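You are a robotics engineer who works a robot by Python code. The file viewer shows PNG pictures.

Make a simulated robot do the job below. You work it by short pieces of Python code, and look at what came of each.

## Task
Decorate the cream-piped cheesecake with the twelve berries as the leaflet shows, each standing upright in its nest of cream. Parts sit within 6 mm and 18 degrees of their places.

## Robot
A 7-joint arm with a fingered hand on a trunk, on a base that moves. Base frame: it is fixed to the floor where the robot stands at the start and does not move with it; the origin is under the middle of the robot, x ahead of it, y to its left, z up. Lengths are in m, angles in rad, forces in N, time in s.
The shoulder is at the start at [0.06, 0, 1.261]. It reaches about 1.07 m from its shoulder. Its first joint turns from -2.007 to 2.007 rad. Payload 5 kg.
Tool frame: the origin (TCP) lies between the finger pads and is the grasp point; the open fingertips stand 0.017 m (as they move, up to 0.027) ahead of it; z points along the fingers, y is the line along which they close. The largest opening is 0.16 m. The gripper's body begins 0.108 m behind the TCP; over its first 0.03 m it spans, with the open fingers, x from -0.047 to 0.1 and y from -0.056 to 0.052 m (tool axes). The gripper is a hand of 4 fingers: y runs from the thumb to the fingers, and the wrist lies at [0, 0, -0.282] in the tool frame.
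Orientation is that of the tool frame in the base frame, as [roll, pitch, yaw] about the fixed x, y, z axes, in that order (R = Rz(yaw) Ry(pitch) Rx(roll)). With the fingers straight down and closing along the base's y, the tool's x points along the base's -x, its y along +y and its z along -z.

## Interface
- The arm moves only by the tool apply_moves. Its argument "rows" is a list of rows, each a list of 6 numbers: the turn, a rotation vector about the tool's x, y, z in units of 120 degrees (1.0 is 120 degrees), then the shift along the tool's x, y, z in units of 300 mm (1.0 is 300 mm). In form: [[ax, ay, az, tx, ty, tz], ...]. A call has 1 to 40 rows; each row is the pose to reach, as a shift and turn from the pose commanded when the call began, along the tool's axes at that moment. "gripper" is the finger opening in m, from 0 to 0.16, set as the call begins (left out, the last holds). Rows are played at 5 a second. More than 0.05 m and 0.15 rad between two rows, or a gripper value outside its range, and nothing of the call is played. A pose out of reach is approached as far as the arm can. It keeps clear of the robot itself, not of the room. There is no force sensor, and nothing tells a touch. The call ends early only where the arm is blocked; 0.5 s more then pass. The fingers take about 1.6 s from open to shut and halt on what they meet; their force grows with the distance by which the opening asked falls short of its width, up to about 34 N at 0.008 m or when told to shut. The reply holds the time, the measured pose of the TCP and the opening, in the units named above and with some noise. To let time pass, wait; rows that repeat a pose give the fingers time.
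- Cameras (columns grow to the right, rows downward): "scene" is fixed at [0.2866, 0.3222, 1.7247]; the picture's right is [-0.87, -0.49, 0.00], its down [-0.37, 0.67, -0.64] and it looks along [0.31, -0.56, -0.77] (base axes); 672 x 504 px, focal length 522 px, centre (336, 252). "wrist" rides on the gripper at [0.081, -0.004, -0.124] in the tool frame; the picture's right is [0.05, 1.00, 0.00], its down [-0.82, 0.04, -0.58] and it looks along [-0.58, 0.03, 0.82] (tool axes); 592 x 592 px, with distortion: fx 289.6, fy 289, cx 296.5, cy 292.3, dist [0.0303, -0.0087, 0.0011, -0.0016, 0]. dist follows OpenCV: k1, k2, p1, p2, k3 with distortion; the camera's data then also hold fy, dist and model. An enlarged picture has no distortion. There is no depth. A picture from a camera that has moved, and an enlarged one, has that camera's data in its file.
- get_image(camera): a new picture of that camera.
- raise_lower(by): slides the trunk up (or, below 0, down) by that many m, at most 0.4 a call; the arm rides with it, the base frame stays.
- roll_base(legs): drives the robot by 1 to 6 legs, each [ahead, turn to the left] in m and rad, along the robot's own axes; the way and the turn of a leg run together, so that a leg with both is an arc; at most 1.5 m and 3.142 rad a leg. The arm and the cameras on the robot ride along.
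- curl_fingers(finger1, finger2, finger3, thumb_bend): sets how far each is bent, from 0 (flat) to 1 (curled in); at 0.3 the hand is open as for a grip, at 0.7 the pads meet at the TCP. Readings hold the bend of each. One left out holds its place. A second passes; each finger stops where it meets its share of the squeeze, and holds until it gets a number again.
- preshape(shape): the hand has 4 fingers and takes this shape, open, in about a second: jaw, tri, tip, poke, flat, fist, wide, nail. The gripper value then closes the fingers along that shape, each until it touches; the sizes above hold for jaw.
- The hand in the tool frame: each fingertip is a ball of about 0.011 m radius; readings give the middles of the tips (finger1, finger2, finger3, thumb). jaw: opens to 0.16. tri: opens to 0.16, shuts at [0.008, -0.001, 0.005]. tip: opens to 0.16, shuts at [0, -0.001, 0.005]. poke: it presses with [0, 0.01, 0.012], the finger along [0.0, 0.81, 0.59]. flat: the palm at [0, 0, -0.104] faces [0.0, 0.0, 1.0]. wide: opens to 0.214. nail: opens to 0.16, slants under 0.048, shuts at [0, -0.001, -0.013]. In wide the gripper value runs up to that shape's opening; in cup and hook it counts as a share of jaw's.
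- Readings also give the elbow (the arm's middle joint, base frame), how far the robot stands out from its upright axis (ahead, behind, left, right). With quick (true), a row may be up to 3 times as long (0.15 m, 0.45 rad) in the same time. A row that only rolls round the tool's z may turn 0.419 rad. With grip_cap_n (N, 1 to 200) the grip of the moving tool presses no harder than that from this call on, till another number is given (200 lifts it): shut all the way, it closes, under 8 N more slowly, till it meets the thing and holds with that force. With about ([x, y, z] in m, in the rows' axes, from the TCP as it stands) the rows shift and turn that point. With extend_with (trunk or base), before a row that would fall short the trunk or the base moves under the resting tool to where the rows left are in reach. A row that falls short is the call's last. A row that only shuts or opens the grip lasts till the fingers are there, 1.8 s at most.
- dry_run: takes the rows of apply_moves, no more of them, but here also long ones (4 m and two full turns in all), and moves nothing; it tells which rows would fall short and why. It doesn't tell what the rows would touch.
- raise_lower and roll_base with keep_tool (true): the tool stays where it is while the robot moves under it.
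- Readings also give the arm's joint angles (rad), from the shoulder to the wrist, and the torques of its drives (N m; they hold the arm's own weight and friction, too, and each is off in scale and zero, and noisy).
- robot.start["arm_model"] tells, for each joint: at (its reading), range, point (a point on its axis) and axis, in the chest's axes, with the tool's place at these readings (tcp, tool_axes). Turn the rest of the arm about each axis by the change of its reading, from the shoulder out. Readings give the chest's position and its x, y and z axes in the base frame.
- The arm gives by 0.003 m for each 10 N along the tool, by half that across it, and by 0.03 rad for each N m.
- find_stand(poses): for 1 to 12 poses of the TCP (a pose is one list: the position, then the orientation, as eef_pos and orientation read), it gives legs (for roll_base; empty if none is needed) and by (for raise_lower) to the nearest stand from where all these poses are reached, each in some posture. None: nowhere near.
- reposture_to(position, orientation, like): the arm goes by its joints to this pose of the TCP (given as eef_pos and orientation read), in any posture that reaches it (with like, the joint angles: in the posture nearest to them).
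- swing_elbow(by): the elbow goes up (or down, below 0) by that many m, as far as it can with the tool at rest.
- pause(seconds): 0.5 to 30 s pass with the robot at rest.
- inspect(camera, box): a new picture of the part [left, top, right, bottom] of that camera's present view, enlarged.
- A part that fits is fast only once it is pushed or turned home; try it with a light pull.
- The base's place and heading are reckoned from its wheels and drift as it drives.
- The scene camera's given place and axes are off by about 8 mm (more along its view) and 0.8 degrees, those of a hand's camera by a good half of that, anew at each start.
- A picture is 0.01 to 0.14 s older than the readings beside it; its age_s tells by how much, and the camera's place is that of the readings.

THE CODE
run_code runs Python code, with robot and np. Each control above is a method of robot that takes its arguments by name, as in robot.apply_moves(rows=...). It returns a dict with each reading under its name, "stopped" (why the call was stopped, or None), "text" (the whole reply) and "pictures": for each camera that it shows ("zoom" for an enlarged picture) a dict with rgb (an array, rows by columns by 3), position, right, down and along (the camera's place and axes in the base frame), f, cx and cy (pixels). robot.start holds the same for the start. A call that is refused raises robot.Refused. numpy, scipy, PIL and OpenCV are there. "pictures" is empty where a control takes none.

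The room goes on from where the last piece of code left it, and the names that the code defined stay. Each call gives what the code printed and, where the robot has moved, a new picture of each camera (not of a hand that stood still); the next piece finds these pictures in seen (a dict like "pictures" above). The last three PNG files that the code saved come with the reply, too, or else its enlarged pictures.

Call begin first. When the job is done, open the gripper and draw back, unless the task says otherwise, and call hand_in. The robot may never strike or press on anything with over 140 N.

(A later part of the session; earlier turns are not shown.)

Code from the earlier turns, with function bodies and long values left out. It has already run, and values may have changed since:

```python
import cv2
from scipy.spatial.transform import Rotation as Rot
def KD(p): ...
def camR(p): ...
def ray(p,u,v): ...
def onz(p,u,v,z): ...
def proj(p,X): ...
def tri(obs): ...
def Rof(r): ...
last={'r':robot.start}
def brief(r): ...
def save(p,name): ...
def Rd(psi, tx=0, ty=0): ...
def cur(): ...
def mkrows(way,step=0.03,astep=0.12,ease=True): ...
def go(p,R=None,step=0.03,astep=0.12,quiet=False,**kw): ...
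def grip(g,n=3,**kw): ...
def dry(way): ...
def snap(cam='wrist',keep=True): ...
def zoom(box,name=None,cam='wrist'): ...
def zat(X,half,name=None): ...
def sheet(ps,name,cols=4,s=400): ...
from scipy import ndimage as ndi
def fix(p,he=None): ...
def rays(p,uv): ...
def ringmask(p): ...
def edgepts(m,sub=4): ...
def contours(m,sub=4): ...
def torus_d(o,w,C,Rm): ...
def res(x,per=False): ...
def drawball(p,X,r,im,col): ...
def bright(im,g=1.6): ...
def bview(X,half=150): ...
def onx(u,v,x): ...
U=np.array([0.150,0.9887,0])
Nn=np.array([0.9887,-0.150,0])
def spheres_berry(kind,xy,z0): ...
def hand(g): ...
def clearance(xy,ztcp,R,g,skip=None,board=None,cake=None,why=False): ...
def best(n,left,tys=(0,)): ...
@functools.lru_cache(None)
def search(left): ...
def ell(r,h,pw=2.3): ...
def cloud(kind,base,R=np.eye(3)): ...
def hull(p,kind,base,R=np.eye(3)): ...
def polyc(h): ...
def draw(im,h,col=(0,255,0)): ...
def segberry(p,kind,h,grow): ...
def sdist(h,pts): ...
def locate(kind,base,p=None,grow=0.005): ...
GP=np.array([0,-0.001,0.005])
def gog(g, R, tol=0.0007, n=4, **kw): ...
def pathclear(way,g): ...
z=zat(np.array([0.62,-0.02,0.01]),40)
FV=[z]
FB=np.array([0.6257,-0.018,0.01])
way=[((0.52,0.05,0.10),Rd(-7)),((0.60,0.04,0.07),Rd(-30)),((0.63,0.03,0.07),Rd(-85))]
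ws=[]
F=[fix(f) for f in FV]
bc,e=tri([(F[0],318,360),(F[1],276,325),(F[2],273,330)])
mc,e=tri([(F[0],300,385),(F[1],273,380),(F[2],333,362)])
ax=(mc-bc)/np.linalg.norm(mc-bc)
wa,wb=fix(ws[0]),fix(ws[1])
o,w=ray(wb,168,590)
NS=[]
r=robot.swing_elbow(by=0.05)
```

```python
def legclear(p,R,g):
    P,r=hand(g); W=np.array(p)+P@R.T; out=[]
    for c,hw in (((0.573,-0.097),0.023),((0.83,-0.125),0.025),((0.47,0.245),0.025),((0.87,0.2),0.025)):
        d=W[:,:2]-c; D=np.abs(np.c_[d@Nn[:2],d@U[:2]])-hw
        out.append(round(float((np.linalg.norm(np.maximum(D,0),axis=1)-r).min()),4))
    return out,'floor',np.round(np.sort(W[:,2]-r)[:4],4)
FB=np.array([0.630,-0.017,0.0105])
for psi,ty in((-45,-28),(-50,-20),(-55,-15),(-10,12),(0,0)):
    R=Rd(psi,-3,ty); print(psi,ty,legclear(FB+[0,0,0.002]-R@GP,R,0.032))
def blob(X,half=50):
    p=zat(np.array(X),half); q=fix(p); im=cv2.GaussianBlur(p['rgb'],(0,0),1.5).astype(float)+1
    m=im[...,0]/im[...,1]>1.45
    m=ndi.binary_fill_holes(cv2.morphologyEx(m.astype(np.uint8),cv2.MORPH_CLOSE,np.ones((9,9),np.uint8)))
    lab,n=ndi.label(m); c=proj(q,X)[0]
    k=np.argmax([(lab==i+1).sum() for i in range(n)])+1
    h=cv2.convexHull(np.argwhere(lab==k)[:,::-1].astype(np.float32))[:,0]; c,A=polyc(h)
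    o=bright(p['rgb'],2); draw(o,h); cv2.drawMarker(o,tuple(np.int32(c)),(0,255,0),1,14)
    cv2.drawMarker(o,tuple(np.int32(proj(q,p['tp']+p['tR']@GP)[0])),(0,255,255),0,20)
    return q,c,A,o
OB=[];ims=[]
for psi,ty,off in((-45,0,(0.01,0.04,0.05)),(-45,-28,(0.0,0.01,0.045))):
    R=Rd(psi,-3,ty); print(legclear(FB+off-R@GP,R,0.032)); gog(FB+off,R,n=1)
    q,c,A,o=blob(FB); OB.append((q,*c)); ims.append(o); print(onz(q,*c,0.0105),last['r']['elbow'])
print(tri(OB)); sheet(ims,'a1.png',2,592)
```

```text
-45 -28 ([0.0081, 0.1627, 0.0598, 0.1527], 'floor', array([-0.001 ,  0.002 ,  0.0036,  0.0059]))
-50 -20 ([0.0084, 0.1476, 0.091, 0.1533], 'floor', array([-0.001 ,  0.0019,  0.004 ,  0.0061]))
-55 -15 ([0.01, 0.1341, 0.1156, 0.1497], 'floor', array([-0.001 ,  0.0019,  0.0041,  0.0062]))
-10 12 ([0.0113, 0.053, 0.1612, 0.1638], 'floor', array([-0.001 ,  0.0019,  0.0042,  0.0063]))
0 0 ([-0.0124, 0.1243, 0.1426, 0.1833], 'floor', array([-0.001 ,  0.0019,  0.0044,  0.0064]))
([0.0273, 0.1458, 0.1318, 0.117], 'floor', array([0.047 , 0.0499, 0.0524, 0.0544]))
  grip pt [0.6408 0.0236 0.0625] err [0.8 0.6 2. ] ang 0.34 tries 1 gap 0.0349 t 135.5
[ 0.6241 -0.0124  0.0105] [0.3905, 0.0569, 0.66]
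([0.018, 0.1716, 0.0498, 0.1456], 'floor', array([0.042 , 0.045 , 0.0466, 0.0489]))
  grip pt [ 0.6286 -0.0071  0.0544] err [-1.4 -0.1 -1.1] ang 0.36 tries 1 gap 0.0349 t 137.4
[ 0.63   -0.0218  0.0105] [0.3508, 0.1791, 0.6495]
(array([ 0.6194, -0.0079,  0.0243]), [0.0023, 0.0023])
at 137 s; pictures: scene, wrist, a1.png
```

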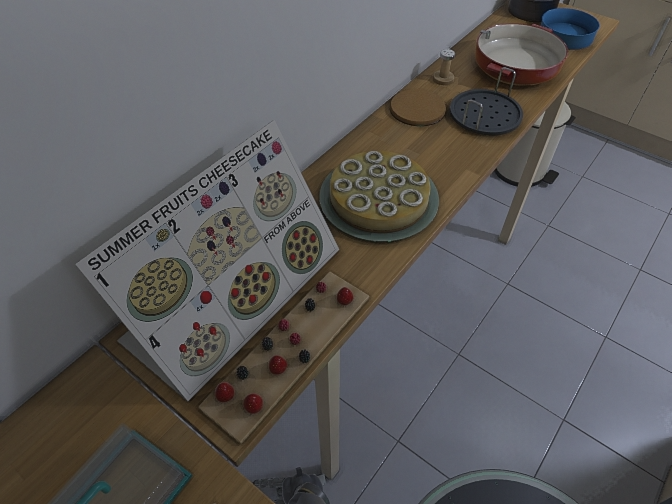

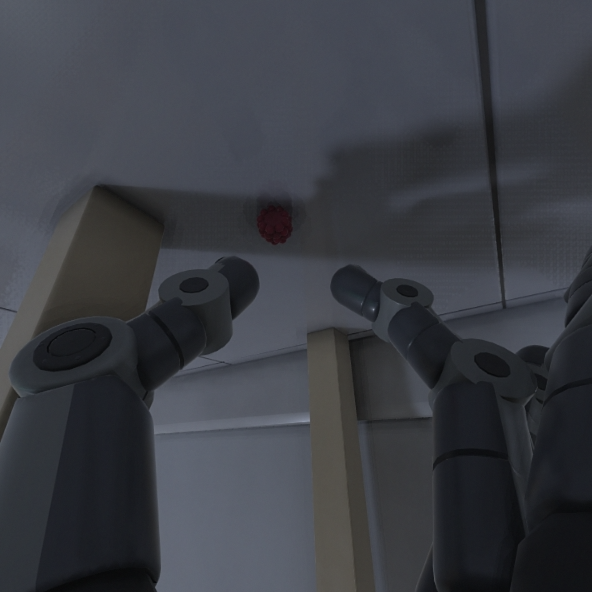

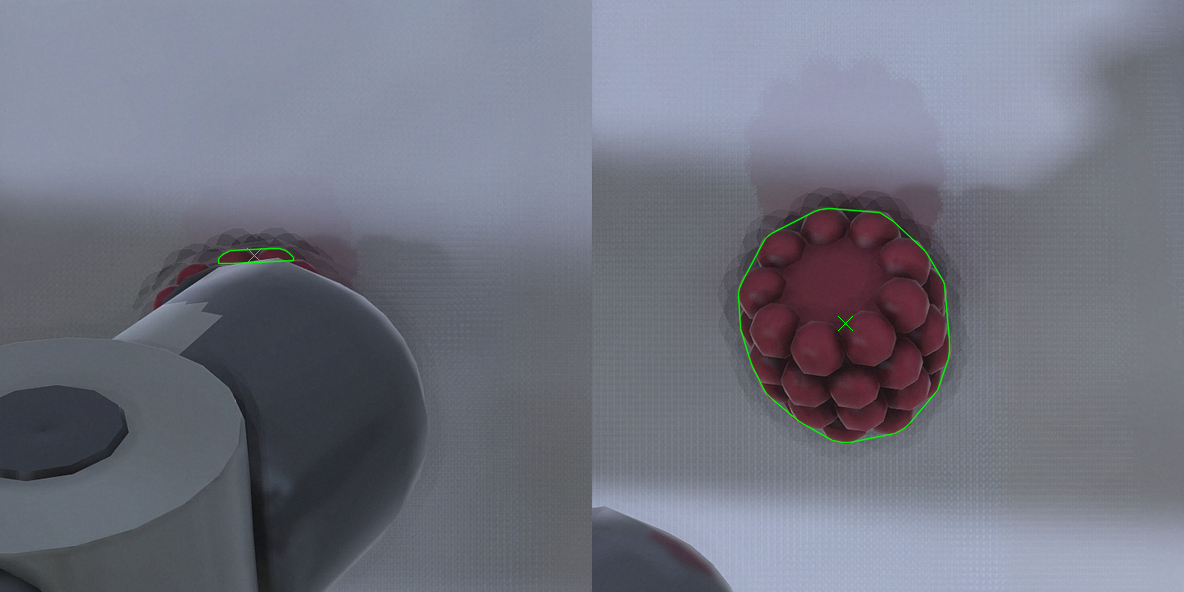

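```python
OB=OB[1:]; ims=[]; FB=np.array([0.630,-0.0215,0.0105])
for h in (0.03,0.015,0.007):
    print(legclear(FB+[0,0,h]-R@GP,R,0.035))
    gog(FB+[0,0,h],R,n=3,step=0.008)
    q,c,A,o=blob(FB); OB.append((q,*c)); ims.append(o); X=onz(q,*c,0.0105); print(X,tri(OB),last['r']['elbow'],'size',np.sqrt(A/np.pi)*2/q['f']*((X-q['position'])@q['along']))
    FB=X
sheet(ims,'a1.png',3,592)
```

```text
([0.0024, 0.1587, 0.0643, 0.1561], 'floor', array([0.0269, 0.0301, 0.0315, 0.0339]))
  grip pt [ 0.6325 -0.0226  0.0399] err [ 2.5 -1.1 -0.6] ang 0.1 tries 3 gap 0.0349 t 140.9
[ 0.6302 -0.0213  0.0105] (array([ 0.6265, -0.0182,  0.0147]), [0.0001, 0.0001]) [0.367, 0.1592, 0.6412] size 0.021785661651636867
([0.0026, 0.1588, 0.0641, 0.1558], 'floor', array([0.0119, 0.0151, 0.0165, 0.0189]))
  grip pt [ 0.6313 -0.0213  0.0268] err [1.1 0.  1.3] ang 0.28 tries 3 gap 0.0349 t 144.4
[ 0.6296 -0.0203  0.0105] (array([ 0.6313, -0.0224,  0.0091]), [0.0006, 0.0001, 0.0006]) [0.375, 0.1579, 0.6343] size 0.021435643662430327
([0.0036, 0.1599, 0.0631, 0.1554], 'floor', array([0.0039, 0.0071, 0.0085, 0.0109]))
  grip pt [ 0.6295 -0.019   0.0176] err [-0.2  1.3  0.1] ang 0.41 tries 3 gap 0.0345 t 147.6
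[ 0.6282 -0.0182  0.0105] (array([ 0.6349, -0.0252,  0.0052]), [0.0011, 0.0002, 0.0004, 0.001]) [0.3732, 0.1604, 0.6239] size 0.021502456371181315
at 148 s; pictures: scene, wrist, a1.png
```

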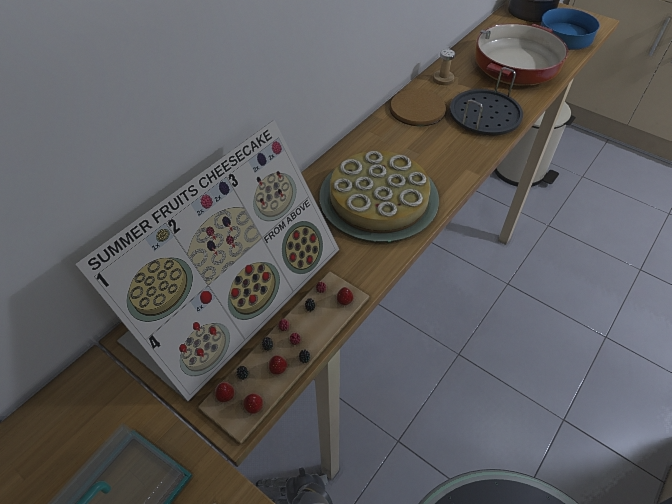

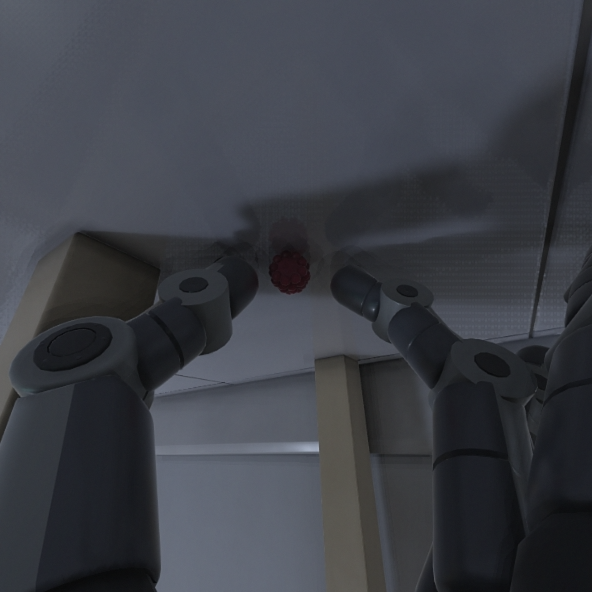

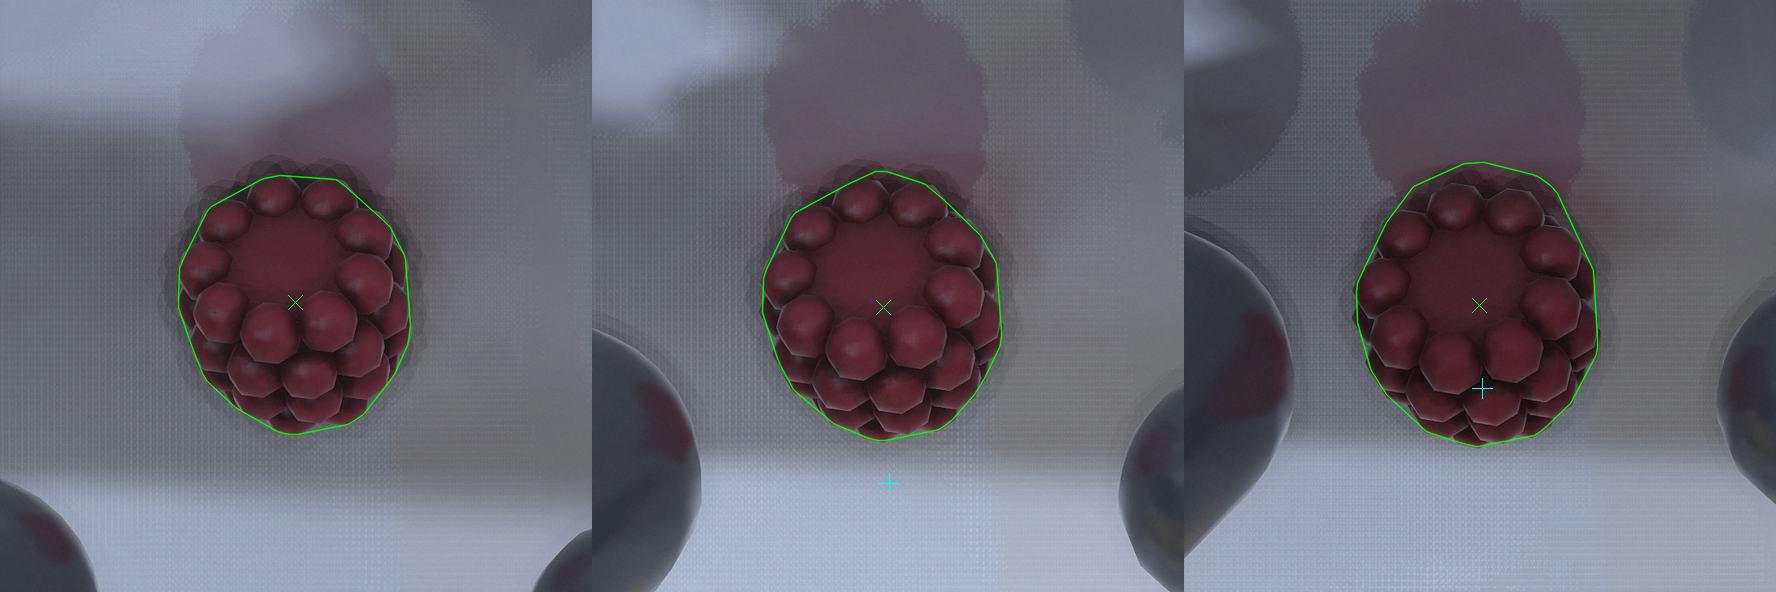

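```python
GP=np.array([0,0.0002,0.005])
gog(np.array([0.629,-0.019,0.0128]),R,n=4,step=0.004,tol=0.0008)
BOX=[246,228,346,328]
ims=[bright(zoom(BOX)['rgb'],2)]
r=grip(0.0,1,grip_cap_n=1.5); r=robot.pause(seconds=0.6); last['r']=r; print(r['t'],r['finger_gap'],r['fingertips'])
ims.append(bright(zoom(BOX)['rgb'],2))
tp,tR=cur(); go(tp+[0,0,0.008],tR,step=0.003)
for i in range(6):
    ims.append(bright(zoom(BOX)['rgb'],2)); r=last['r']; print(r['t'],r['finger_gap'],r['fingertips'][1],r['fingertips'][3])
    last['r']=robot.pause(seconds=2.5)
sheet(ims,'a1.png',4,400)
```

```text
grip pt [ 0.6303 -0.02    0.0171] err [ 1.3 -1.   4.3] ang 0.47 tries 4 gap 0.0343 t 152.5
155.0 0.0226 [[0.0299, 0.1203, -0.0099], [-0.0003, 0.013, 0.0053], [-0.03, 0.1217, -0.0115], [-0.0009, -0.0286, 0.0024]]
t 155.7 pos [ 0.6272 -0.019   0.021 ] err mm [-0.2  0.4 -6.8] ang 0.37 gap 0.0215 stopped None
155.7 0.0215 [-0.0003, 0.013, 0.0053] [0.0003, -0.0283, 0.0023]
158.2 0.0215 [-0.0003, 0.013, 0.0053] [0.0003, -0.0283, 0.0023]
160.7 0.0215 [-0.0003, 0.013, 0.0053] [0.0003, -0.0283, 0.0023]
163.2 0.0215 [-0.0003, 0.013, 0.0053] [0.0003, -0.0283, 0.0023]
165.7 0.0215 [-0.0003, 0.013, 0.0053] [0.0003, -0.0283, 0.0023]
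168.2 0.0215 [-0.0003, 0.013, 0.0053] [0.0003, -0.0283, 0.0023]
at 171 s; pictures: scene, wrist, a1.png
```

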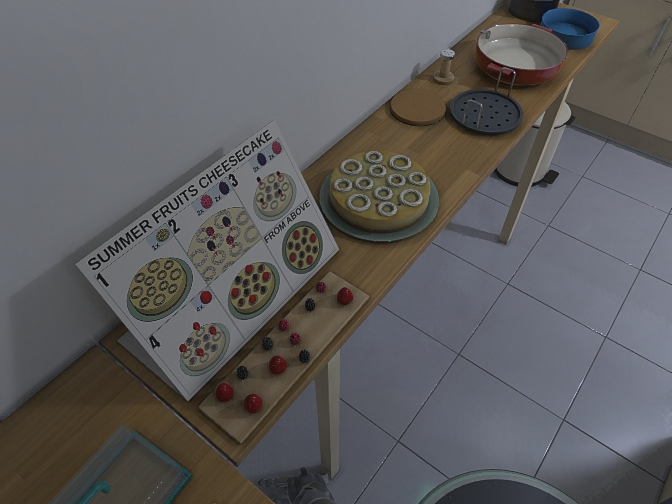

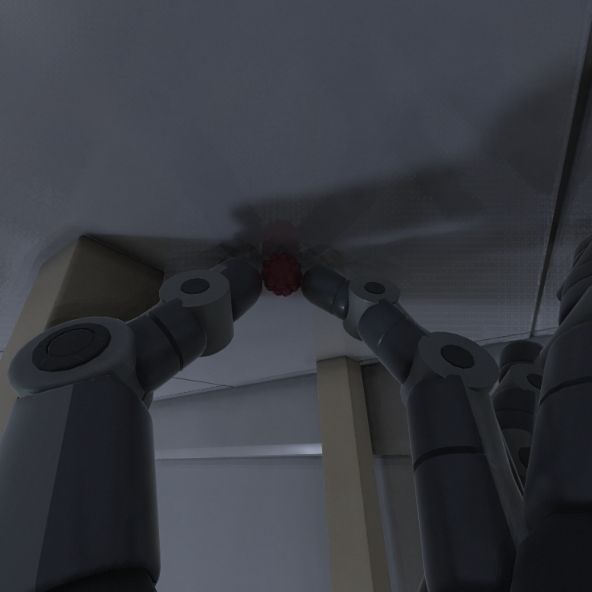

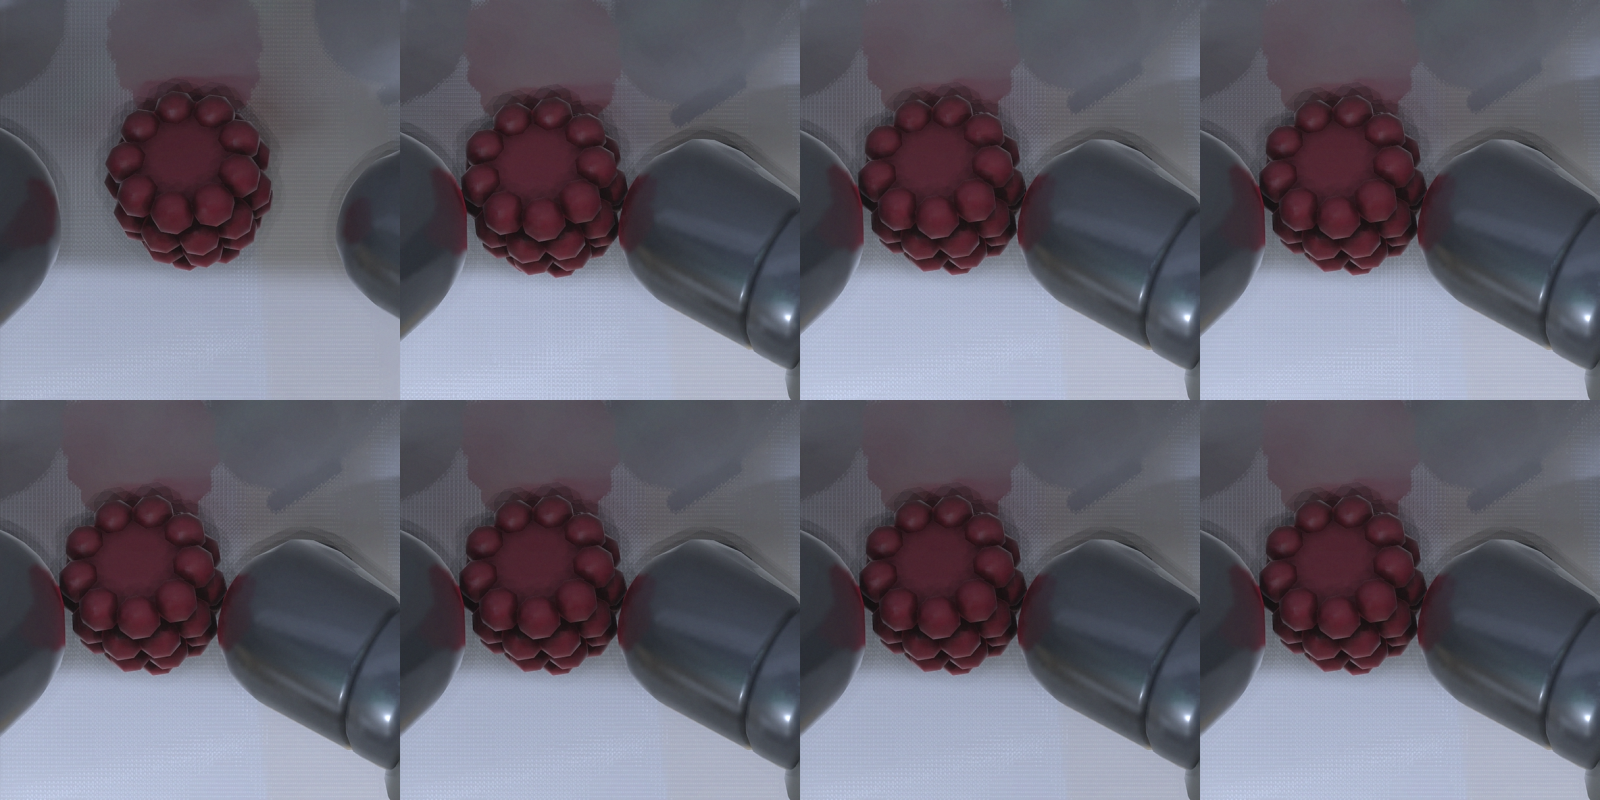

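```python
print(last['r']['joint torques'])
ims=[]
for k in range(3):
    tp,tR=cur(); go(tp+[0,0,0.007],tR,step=0.0035); ims.append(bright(zoom(BOX)['rgb'],2)); r=last['r']; print(r['joint torques'],r['fingertips'][1],r['fingertips'][3])
for i in range(5):
    last['r']=robot.pause(seconds=2.5)
    ims.append(bright(zoom(BOX)['rgb'],2)); r=last['r']; print(r['t'],r['finger_gap'],r['fingertips'][1],r['fingertips'][3])
sheet(ims,'a1.png',4,400)
```

```text
[-2.41, -20.83, 2.54, 0.19, 0.24, -1.7, 0.78]
t 171.6 pos [ 0.6243 -0.0138  0.0221] err mm [-2.8  5.5 -6. ] ang 0.75 gap 0.021 stopped None
[1.44, -30.03, -2.9, -3.09, -0.01, 0.13, 0.24] [-0.0003, 0.013, 0.0053] [-0.0001, -0.0286, 0.0027]
t 172.4 pos [ 0.623  -0.0137  0.0265] err mm [-1.3  0.1 -2.6] ang 0.39 gap 0.0204 stopped None
[1.42, -31.14, -3.85, -4.53, 0.1, 0.53, 0.12] [0.0, 0.0119, 0.0066] [-0.0002, -0.0289, 0.004]
t 173.3 pos [ 0.6238 -0.0166  0.0346] err mm [ 0.8 -2.9  1.1] ang 0.11 gap 0.0197 stopped None
[1.19, -30.56, -3.98, -4.52, 0.14, 0.42, 0.15] [0.0, 0.0119, 0.0066] [-0.0002, -0.0289, 0.004]
175.8 0.0193 [0.0, 0.0119, 0.0066] [-0.0002, -0.0289, 0.004]
178.3 0.0191 [0.0, 0.0119, 0.0066] [-0.0002, -0.0289, 0.004]
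180.8 0.0193 [-0.0002, 0.0116, 0.0064] [-0.0002, -0.0289, 0.004]
183.3 0.0191 [-0.0001, 0.0123, 0.0057] [-0.0002, -0.0289, 0.004]
185.8 0.0187 [-0.0001, 0.0123, 0.0057] [-0.0002, -0.0289, 0.004]
at 186 s; pictures: scene, wrist, a1.png
```

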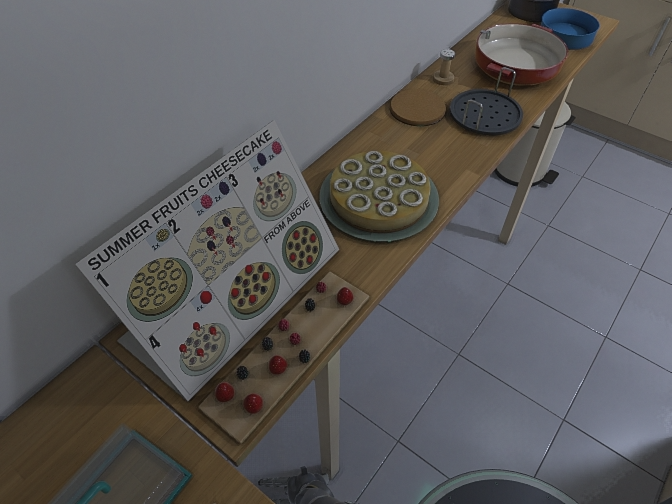

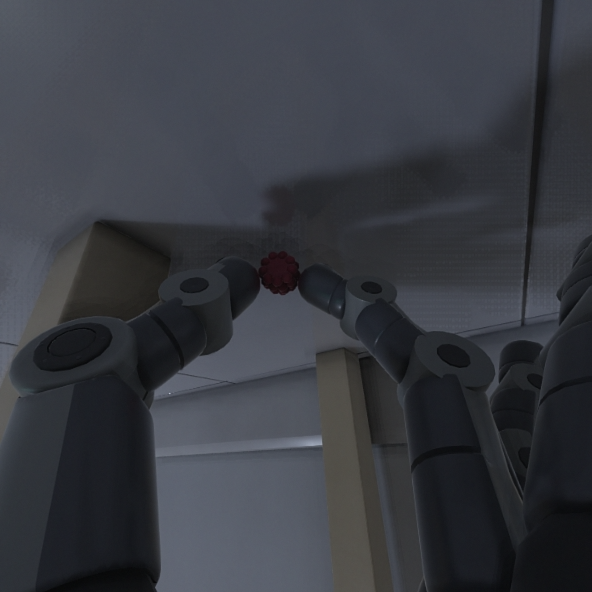

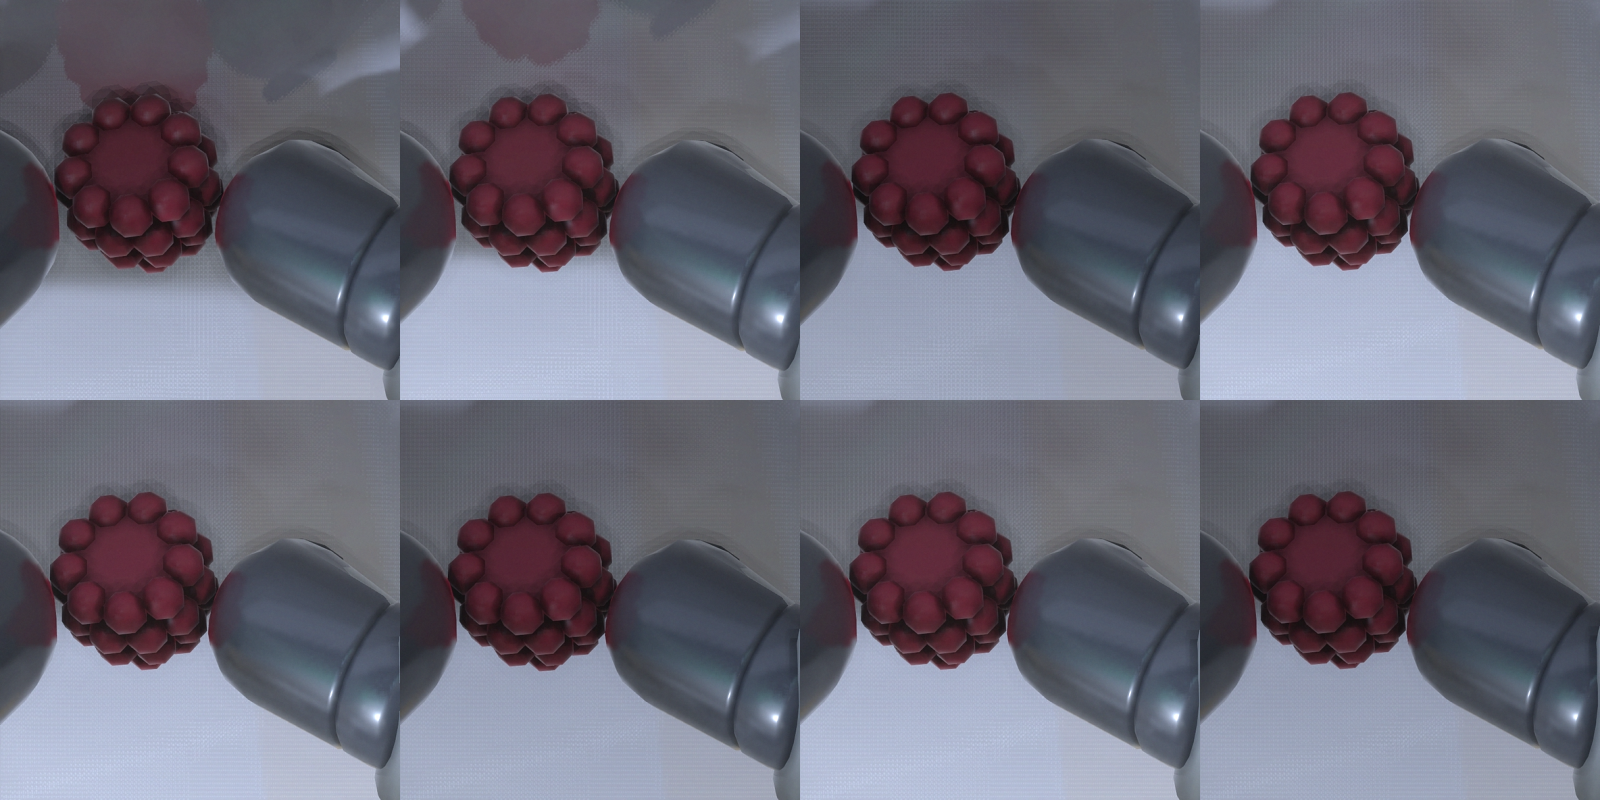

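```python
def st():
    r=last['r']; f=np.array(r['fingertips']); return 't %.1f gap %.4f sep %.4f f2 %s th %s'%(r['t'],r['finger_gap'],f[1,1]-f[3,1],f[1],f[3])
ims=[bright(zoom(BOX)['rgb'],2)]
for p_,R_,s_ in (((0.625,0.02,0.04),R,0.008),((0.62,0.06,0.04),R,0.015),((0.62,0.06,0.04),Rd(-25,-3,-20),0.01),((0.62,0.06,0.06),None,0.01),((0.62,0.06,0.035),None,0.01)):
    go(p_,R_,step=s_,astep=0.06); ims.append(bright(zoom(BOX)['rgb'],2)); print(st(),last['r']['elbow'])
    if last['r']['finger_gap']<0.01: break
sheet(ims,'a1.png',3,400)
```

```text
t 187.4 pos [0.6269 0.0223 0.0398] err mm [ 1.9  2.3 -0.2] ang 0.16 gap 0.0193 stopped None
t 187.4 gap 0.0193 sep 0.0401 f2 [-0.0009  0.0112  0.0055] th [-0.0002 -0.0289  0.004 ] [0.3468, 0.2032, 0.6293]
t 189.4 pos [0.612  0.0286 0.0409] err mm [ -8.  -31.4   0.9] ang 1.08 gap 0.0185 stopped stopped in row 3: the arm was blocked; the commanded pose is now the measured one
Traceback (most recent call last):
  File "code36", line 5, in <module>
    go(p_,R_,step=s_,astep=0.06); ims.append(bright(zoom(BOX)['rgb'],2)); print(st(),last['r']['elbow'])
    ~~^^^^^^^^^^^^^^^^^^^^^^^^^^
  File "code5", line 29, in go
    if r['stopped']: raise RuntimeError(r['text'])
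                     ^^^^^^^^^^^^^^^^^^^^^^^^^^^^^
RuntimeError: t: 189.4
eef_pos: [0.612, 0.0286, 0.0409]
orientation: [3.088, 0.49, 2.325]
finger_gap: 0.0185
shape: tip
bend: [0.05, 0.7, 0.08, 0.61]
fingertips: [[0.0303, 0.1196, -0.0112], [-0.0001, 0.0119, 0.0056], [-0.03, 0.1185, -0.0086], [-0.0002, -0.0289, 0.004]]
joint angles: [-0.714, 1.03, -0.522, 1.979, -2.271, 0.014, 1.965]
joint torques: [1.23, -30.45, -5.07, -4.22, 0.05, 0.52, 0.09]
elbow: [0.3364, 0.2137, 0.6324]
joints allow a turn about the tool's z of: [2.967, -5.585]
trunk travel left (down, up): [-0.071, 0.919]
robot x, y, heading: [0.0023, -0.0019, -0.001]
stands out: [0.728, 0.302, 0.345, 0.345]
chest position: [-0.0006, 0.0005, 0.4618]
chest axes: [[1.0, -0.0015, -0.0001], [0.0015, 1.0, -0.0001], [0.0001, 0.0001, 1.0]]
stopped in row 3: the arm was blocked; the commanded pose is now the measured one
at 189 s; pictures: scene, wrist, 313_zoom.png, 315_zoom.png
```

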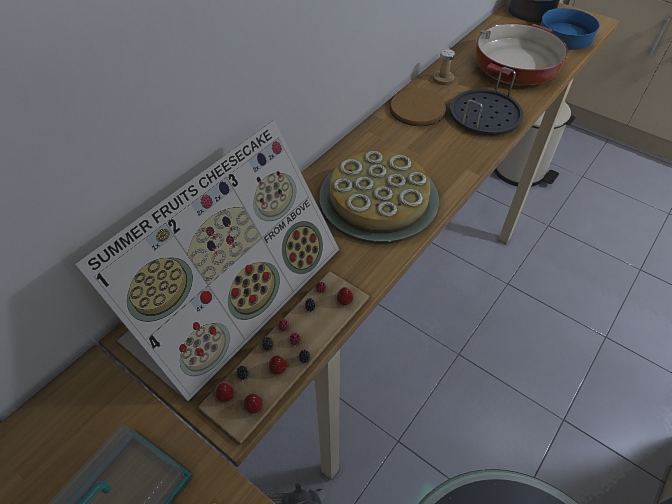

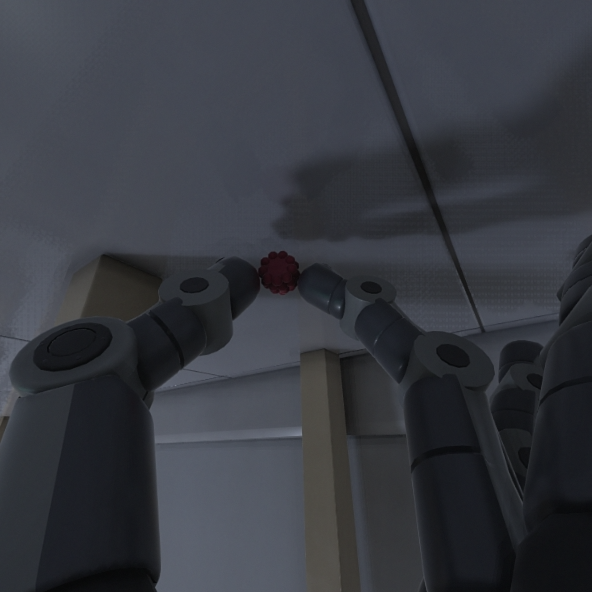

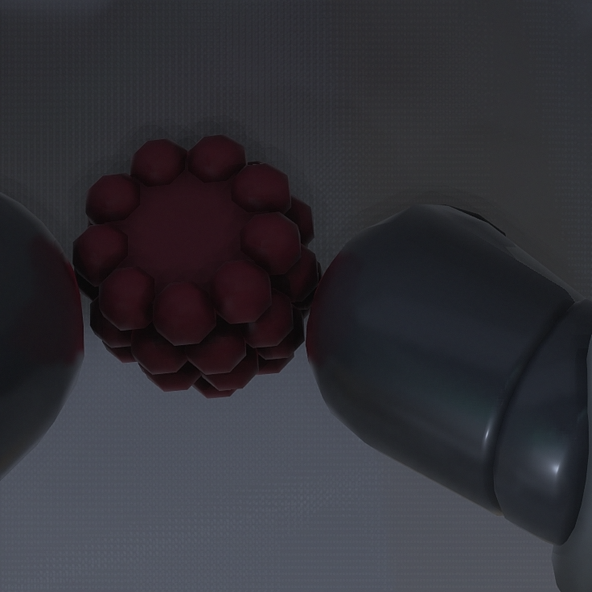

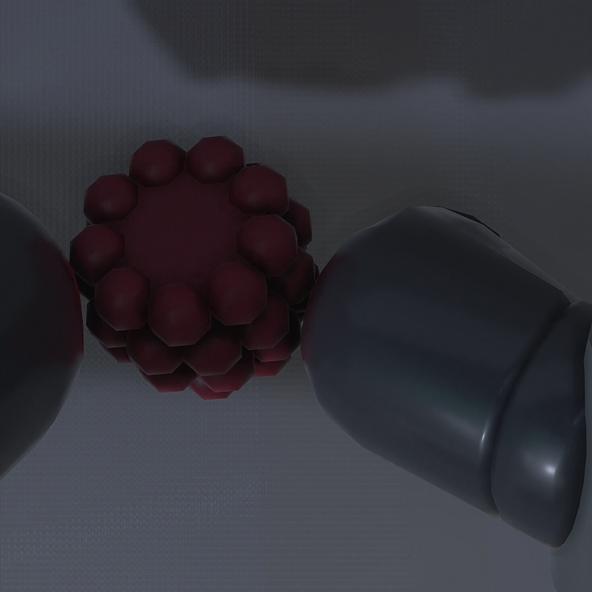

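```python
AM=robot.start['arm_model']
def fk(q,chest):
    T=np.eye(4); pts=[];axs=[]
    for i in range(7):
        a=np.array(AM['axis'][i]); a=a/np.linalg.norm(a); p=np.array(AM['point'][i])
        pts.append((T@np.r_[p,1])[:3]+chest); axs.append(T[:3,:3]@a)
        Ri=Rot.from_rotvec(a*(q[i]-AM['at'][i])).as_matrix(); Ti=np.eye(4); Ti[:3,:3]=Ri; Ti[:3,3]=p-Ri@p; T=T@Ti
    return np.array(pts),np.array(axs),(T@np.r_[AM['tcp'],1])[:3]+chest,T[:3,:3]@np.array(AM['tool_axes']).T
def links(q=None,chest=None):
    r=last['r']; q=r['joint angles'] if q is None else q; chest=np.array(r['chest position']) if chest is None else chest
    P,_,t,Rt=fk(q,chest); ch=[P[1],P[2],P[3],P[4],P[5],P[6],t-Rt[:,2]*0.13]
    return np.concatenate([np.linspace(a,b,10) for a,b in zip(ch[:-1],ch[1:])])
def armclear(q=None,chest=None):
    W=links(q,chest); out=[]
    for c,hw in (((0.573,-0.097),0.025),((0.83,-0.125),0.025),((0.47,0.245),0.025)):
        d=W[:,:2]-c; D=np.abs(np.c_[d@Nn[:2],d@U[:2]])-hw
        out.append(round(float(np.linalg.norm(np.maximum(D,0),axis=1).min()),3))
    D=np.c_[0.515-W@Nn,0.76-W[:,2],W[:,2]-0.88]; out.append(round(float(np.linalg.norm(np.maximum(D,0),axis=1).min()),3))
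    D=np.c_[0.385-W@Nn,0.255-W@U,0.76-W[:,2],W[:,2]-0.88]; out.append(round(float(np.linalg.norm(np.maximum(D,0),axis=1).min()),3))
    return out
r=last['r']; P,_,t,Rt=fk(r['joint angles'],np.array(r['chest position'])); print(P,t,r['eef_pos'],armclear())
for ty,y in((-22,0.02),(-15,0.02),(-8,0.025),(0,0.03)):
    go((0.62,y,0.042),Rd(-45,-3,ty),step=0.008,astep=0.05); print(st(),last['r']['elbow'],last['r']['joint angles'],armclear())
    if min(armclear())<0.06: break
```

```text
[[0.0594 0.0006 0.3619]
 [0.0594 0.0006 0.4619]
 [0.1346 0.0658 0.5216]
 [0.3362 0.2146 0.6316]
 [0.4145 0.1958 0.5271]
 [0.5087 0.1155 0.2902]
 [0.534  0.0942 0.2285]] [0.6106 0.0298 0.042 ] [0.612, 0.0286, 0.0409] [0.138, 0.296, 0.039, 0.249, 0.154]
t 190.5 pos [0.6187 0.0193 0.0422] err mm [-1.3 -0.7  0.2] ang 0.22 gap 0.0179 stopped None
t 190.5 gap 0.0179 sep 0.0394 f2 [-0.0003  0.0105  0.0061] th [-0.0002 -0.0289  0.004 ] [0.3579, 0.1708, 0.6451] [-0.571, 0.984, -0.457, 1.934, -2.299, -0.089, 1.908] [0.123, 0.272, 0.07, 0.218, 0.132]
t 191.5 pos [0.6211 0.0193 0.0438] err mm [ 1.1 -0.7  1.8] ang 0.31 gap 0.0179 stopped None
t 191.5 gap 0.0179 sep 0.0394 f2 [-0.0003  0.0105  0.0061] th [-0.0002 -0.0289  0.004 ] [0.3657, 0.1433, 0.6472] [-0.492, 0.972, -0.438, 1.88, -2.285, -0.248, 1.915] [0.114, 0.256, 0.091, 0.203, 0.131]
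t 192.5 pos [0.6199 0.0256 0.0424] err mm [-0.1  0.6  0.4] ang 0.22 gap 0.0179 stopped None
t 192.5 gap 0.0179 sep 0.0394 f2 [-0.0003  0.0105  0.0061] th [-0.0002 -0.0289  0.004 ] [0.3749, 0.1232, 0.6512] [-0.417, 0.974, -0.414, 1.813, -2.262, -0.426, 1.941] [0.109, 0.244, 0.111, 0.193, 0.138]
t 193.7 pos [0.6198 0.0292 0.0417] err mm [-0.2 -0.8 -0.3] ang 0.22 gap 0.0179 stopped None
t 193.7 gap 0.0179 sep 0.0394 f2 [-0.0003  0.0105  0.0061] th [-0.0002 -0.0289  0.004 ] [0.3934, 0.0923, 0.6446] [-0.316, 0.99, -0.358, 1.724, -2.276, -0.607, 1.997] [0.097, 0.23, 0.137, 0.184, 0.157]
at 194 s; pictures: scene, wrist
```

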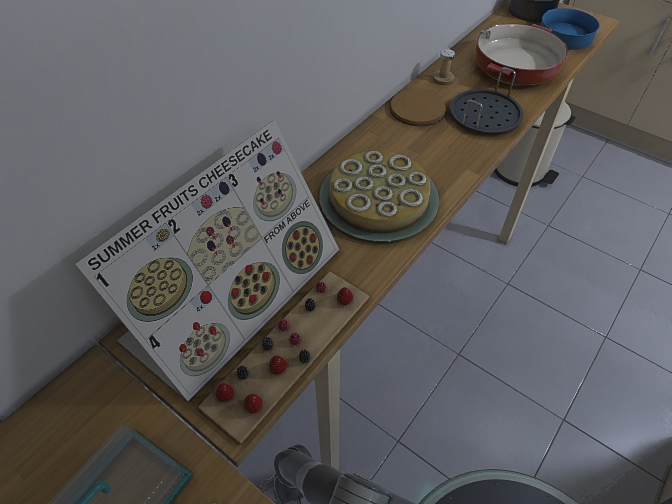

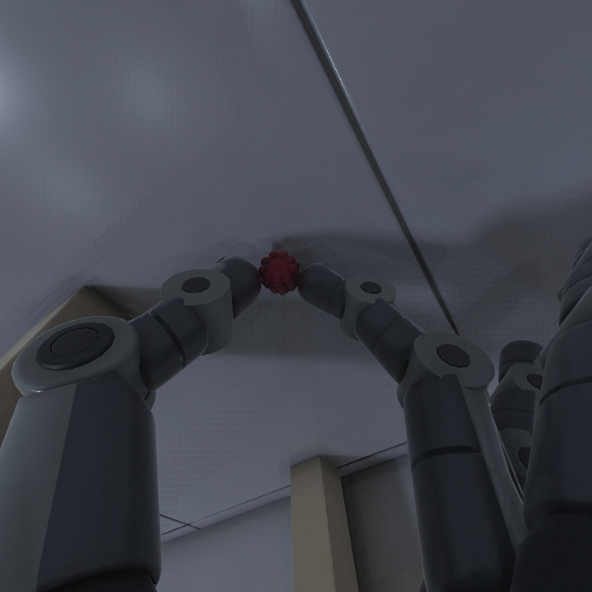

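```python
def safego(p,R,seg=0.05,aseg=12,lim=0.075,verbose=True,**kw):
    p0,Ra=cur(); p=np.array(p,float); rv=Rot.from_matrix(Ra.T@R).as_rotvec()
    n=max(1,int(np.ceil(max(np.linalg.norm(p-p0)/seg,np.degrees(np.linalg.norm(rv))/aseg))))
    prev=min(armclear())
    for i in range(1,n+1):
        go(p0+(p-p0)*i/n,Ra@Rot.from_rotvec(rv*i/n).as_matrix(),quiet=True,**kw); c=armclear()
        if min(c)<lim and min(c)<prev: raise RuntimeError('arm near furniture %s %s'%(c,last['r']['elbow']))
        prev=min(c)
    if verbose: print(st(),cur()[0],last['r']['elbow'],last['r']['joint angles'],c)
ims=[bright(zoom(BOX)['rgb'],2)]
for p_,R_ in (((0.60,0.04,0.042),Rd(-7,-3)),((0.45,0.04,0.042),Rd(-7,-3)),((0.445,-0.25,0.042),Rd(-7,-3)),((0.42,-0.52,0.042),Rd(-7,-3))):
    print(dry([(p_,R_)])[:60],legclear(p_,R_,0.02)[0])
    safego(p_,R_,step=0.015); ims.append(bright(zoom(BOX)['rgb'],2))
    if last['r']['finger_gap']<0.01: break
sheet(ims,'a1.png',3,400)
```

```text
every row is in reach
fingertips at the last pose, as now be [0.0327, 0.177, 0.095, 0.1858]
t 196.8 gap 0.0179 sep 0.0394 f2 [-0.0003  0.0105  0.0061] th [-0.0002 -0.0289  0.004 ] [0.6007 0.0408 0.0404] [0.3886, 0.0688, 0.6513] [-0.243, 0.955, -0.241, 1.761, -2.449, -0.569, 1.445] [0.102, 0.245, 0.154, 0.175, 0.164]
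every row is in reach
fingertips at the last pose, as now be [0.0754, 0.3151, 0.0461, 0.3354]
t 201.0 gap 0.0177 sep 0.0394 f2 [-0.0003  0.0105  0.0061] th [-0.0002 -0.0289  0.004 ] [0.4502 0.0394 0.0434] [0.3609, 0.0356, 0.7094] [-0.122, 0.78, -0.063, 2.234, -2.417, -0.176, 1.141] [0.139, 0.381, 0.188, 0.173, 0.179]
every row is in reach
fingertips at the last pose, as now be [0.047, 0.3001, 0.3339, 0.4572]
t 208.1 gap 0.0173 sep 0.0394 f2 [-0.0003  0.0105  0.0061] th [-0.0002 -0.0289  0.004 ] [ 0.4443 -0.2499  0.0427] [0.3462, -0.1407, 0.6843] [0.428, 0.853, -0.201, 2.016, -2.424, -0.417, 0.649] [0.164, 0.375, 0.367, 0.17, 0.347]
every row is in reach
fingertips at the last pose, as now be [0.2847, 0.4107, 0.6046, 0.68]
t 215.2 gap 0.0173 sep 0.0394 f2 [-0.0003  0.0105  0.0061] th [-0.0002 -0.0289  0.004 ] [ 0.4207 -0.5198  0.0427] [0.313, -0.2628, 0.5935] [0.773, 1.131, -0.323, 1.351, -2.429, -0.906, 0.653] [0.274, 0.489, 0.427, 0.234, 0.457]
at 215 s; pictures: scene, wrist, a1.png
```

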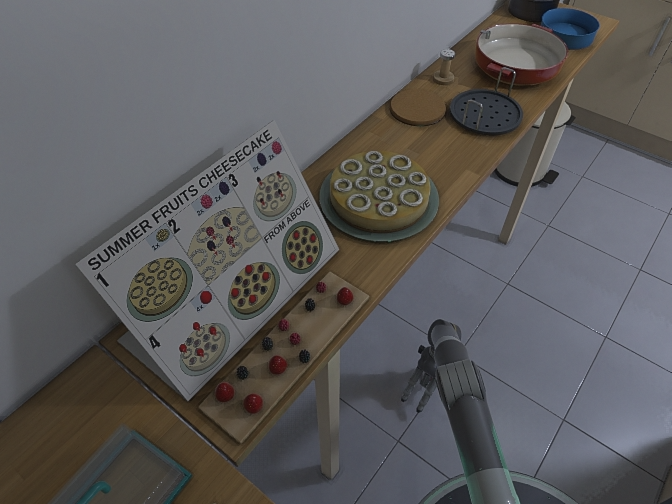

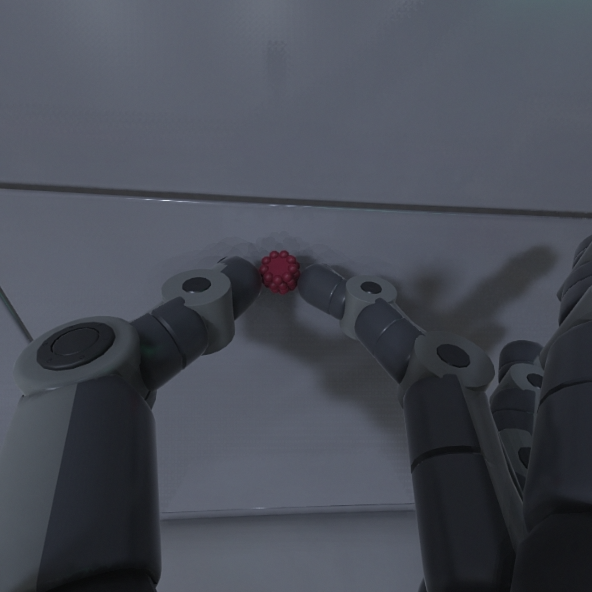

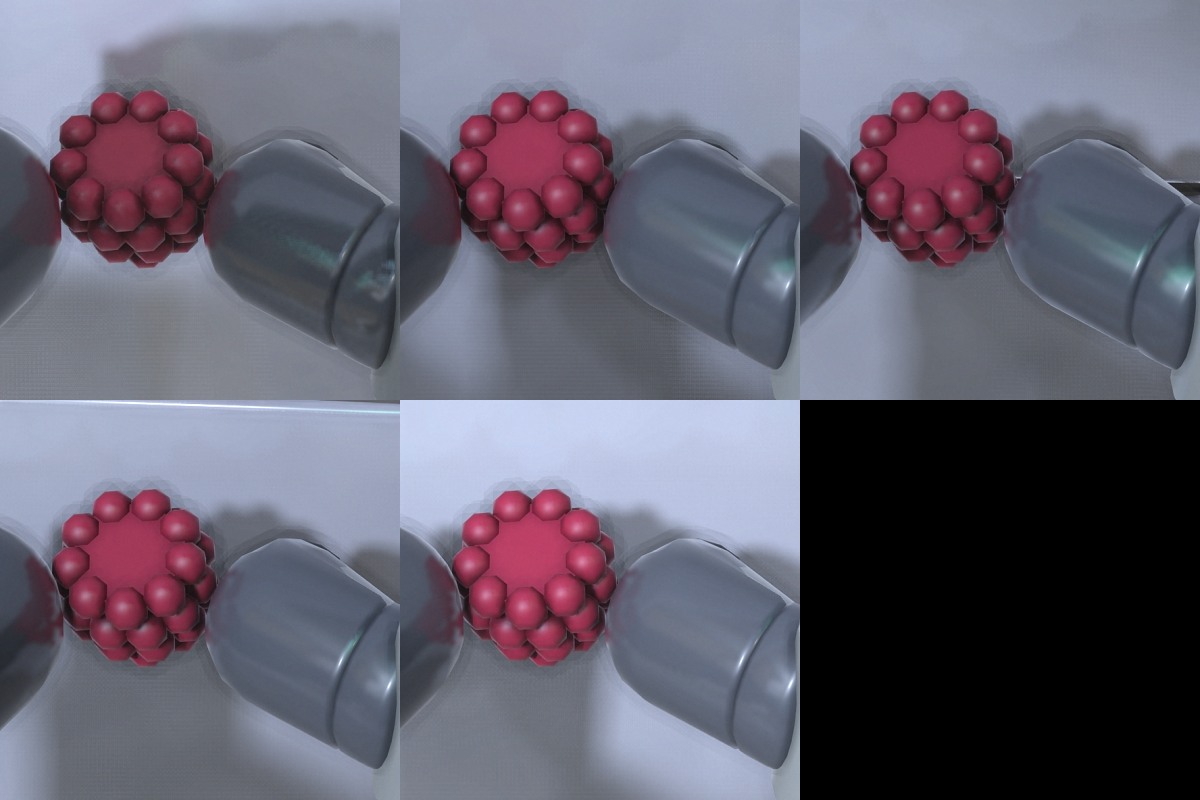

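```python
def nudge(d,step=0.004,**kw):
    d=np.array(d,float); p,Rc=cur(); n=max(1,int(np.ceil(np.linalg.norm(d)/step)))
    rows=[[0,0,0]+[float(v) for v in Rc.T@d*i/n/0.3] for i in range(1,n+1)]
    r=robot.apply_moves(rows=rows,**kw); last['r']=r
    if r['stopped']: raise RuntimeError(r['text'])
    return r
def gp(off=None):
    p,Rc=cur(); return p+Rc@(GP if off is None else off)
def fine(g,off=None,tol=0.0006,n=4,gain=0.8,zmax=0.003,verbose=True):
    g=np.array(g,float); zs=0
    for i in range(n):
        e=g-gp(off)
        if np.linalg.norm(e)<tol: break
        d=e*(gain if np.linalg.norm(e)<0.004 else 1)
        if i>0:
            d[2]=max(d[2],-zmax-zs); zs+=d[2]
        nudge(d)
    if verbose: print('  fine',gp(off),'err',np.round((gp(off)-g)*1000,1),'tries',i,'tq',last['r']['joint torques'][1::2])
for psi in (35,10,-7,-30,-55):
    c=np.array([0.42,-0.52,0.03])
    print(psi,dry([(c,Rd(psi,-3,-28)),(c,Rd(psi,-3,45)),(c,Rd(psi,-3,-42))]).split('\n')[0][:300])
```

```text
35 every row is in reach
10 every row is in reach
-7 would fall short: row 7 (row 7: the arm is stretched; short by 0.0 m and 0.175 rad; another posture of the arm reaches the last pose; with extend_with the robot looks for a place from which the rows are in reach)
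-30 would fall short: row 8, 9 (row 8: the arm is stretched; short by 0.0 m and 0.279 rad; another posture of the arm reaches the last pose; with extend_with the robot looks for a place from which the rows are in reach)
-55 would fall short: row 9, 10 (row 9: the arm is stretched; short by 0.001 m and 0.314 rad; another posture of the arm reaches the last pose; with extend_with the robot looks for a place from which the rows are in reach)
at 215 s; pictures: scene, wrist
```

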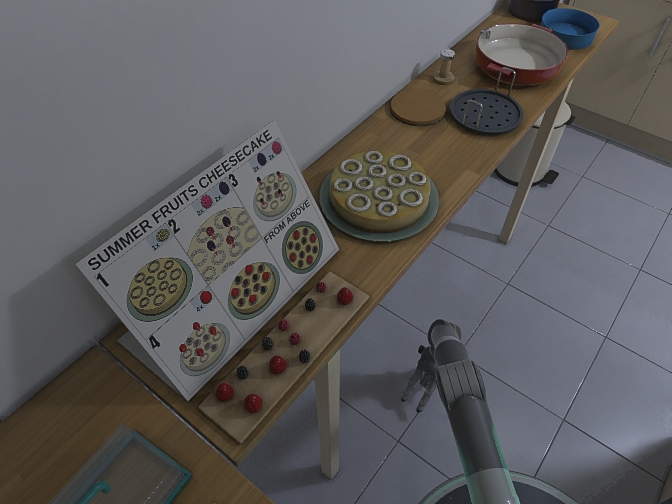

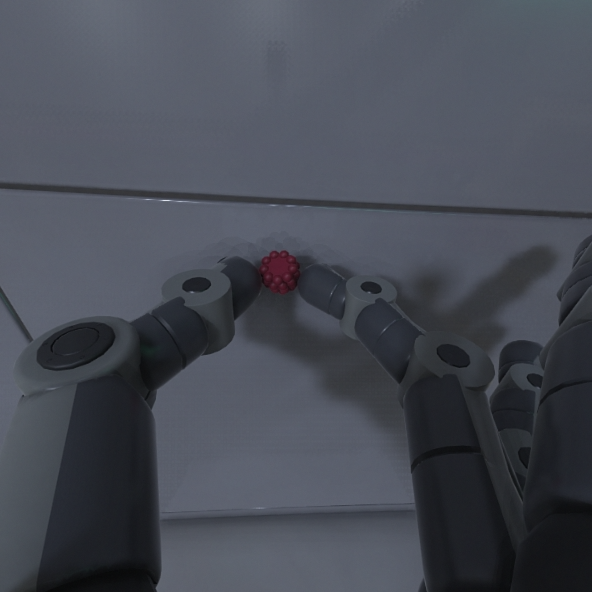

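```python
R=Rd(35,-3,-27)
safego((0.39,-0.50,0.042),R,step=0.015,astep=0.08)
fine((0.39,-0.50,0.023))
ims=[bright(zoom([226,208,346,328])['rgb'],1.6)]
fine((0.39,-0.50,0.019),n=2)
ims.append(bright(zoom([226,208,346,328])['rgb'],1.6))
sheet(ims,'a1.png',2,592)
```

```text
t 220.1 gap 0.0173 sep 0.0394 f2 [-0.0003  0.0105  0.0061] th [-0.0002 -0.0289  0.004 ] [ 0.387  -0.5021  0.0409] [0.1754, -0.3499, 0.5871] [1.258, 1.143, 0.101, 1.375, -2.41, -1.002, -0.33] [0.423, 0.604, 0.443, 0.334, 0.502]
  fine [ 0.3893 -0.4986  0.0233] err [-0.7  1.4  0.3] tries 3 tq [-38.19, -7.8, -0.34]
  fine [ 0.3907 -0.4997  0.0192] err [0.7 0.3 0.2] tries 1 tq [-38.59, -7.63, -0.36]
at 224 s; pictures: scene, wrist, a1.png
```

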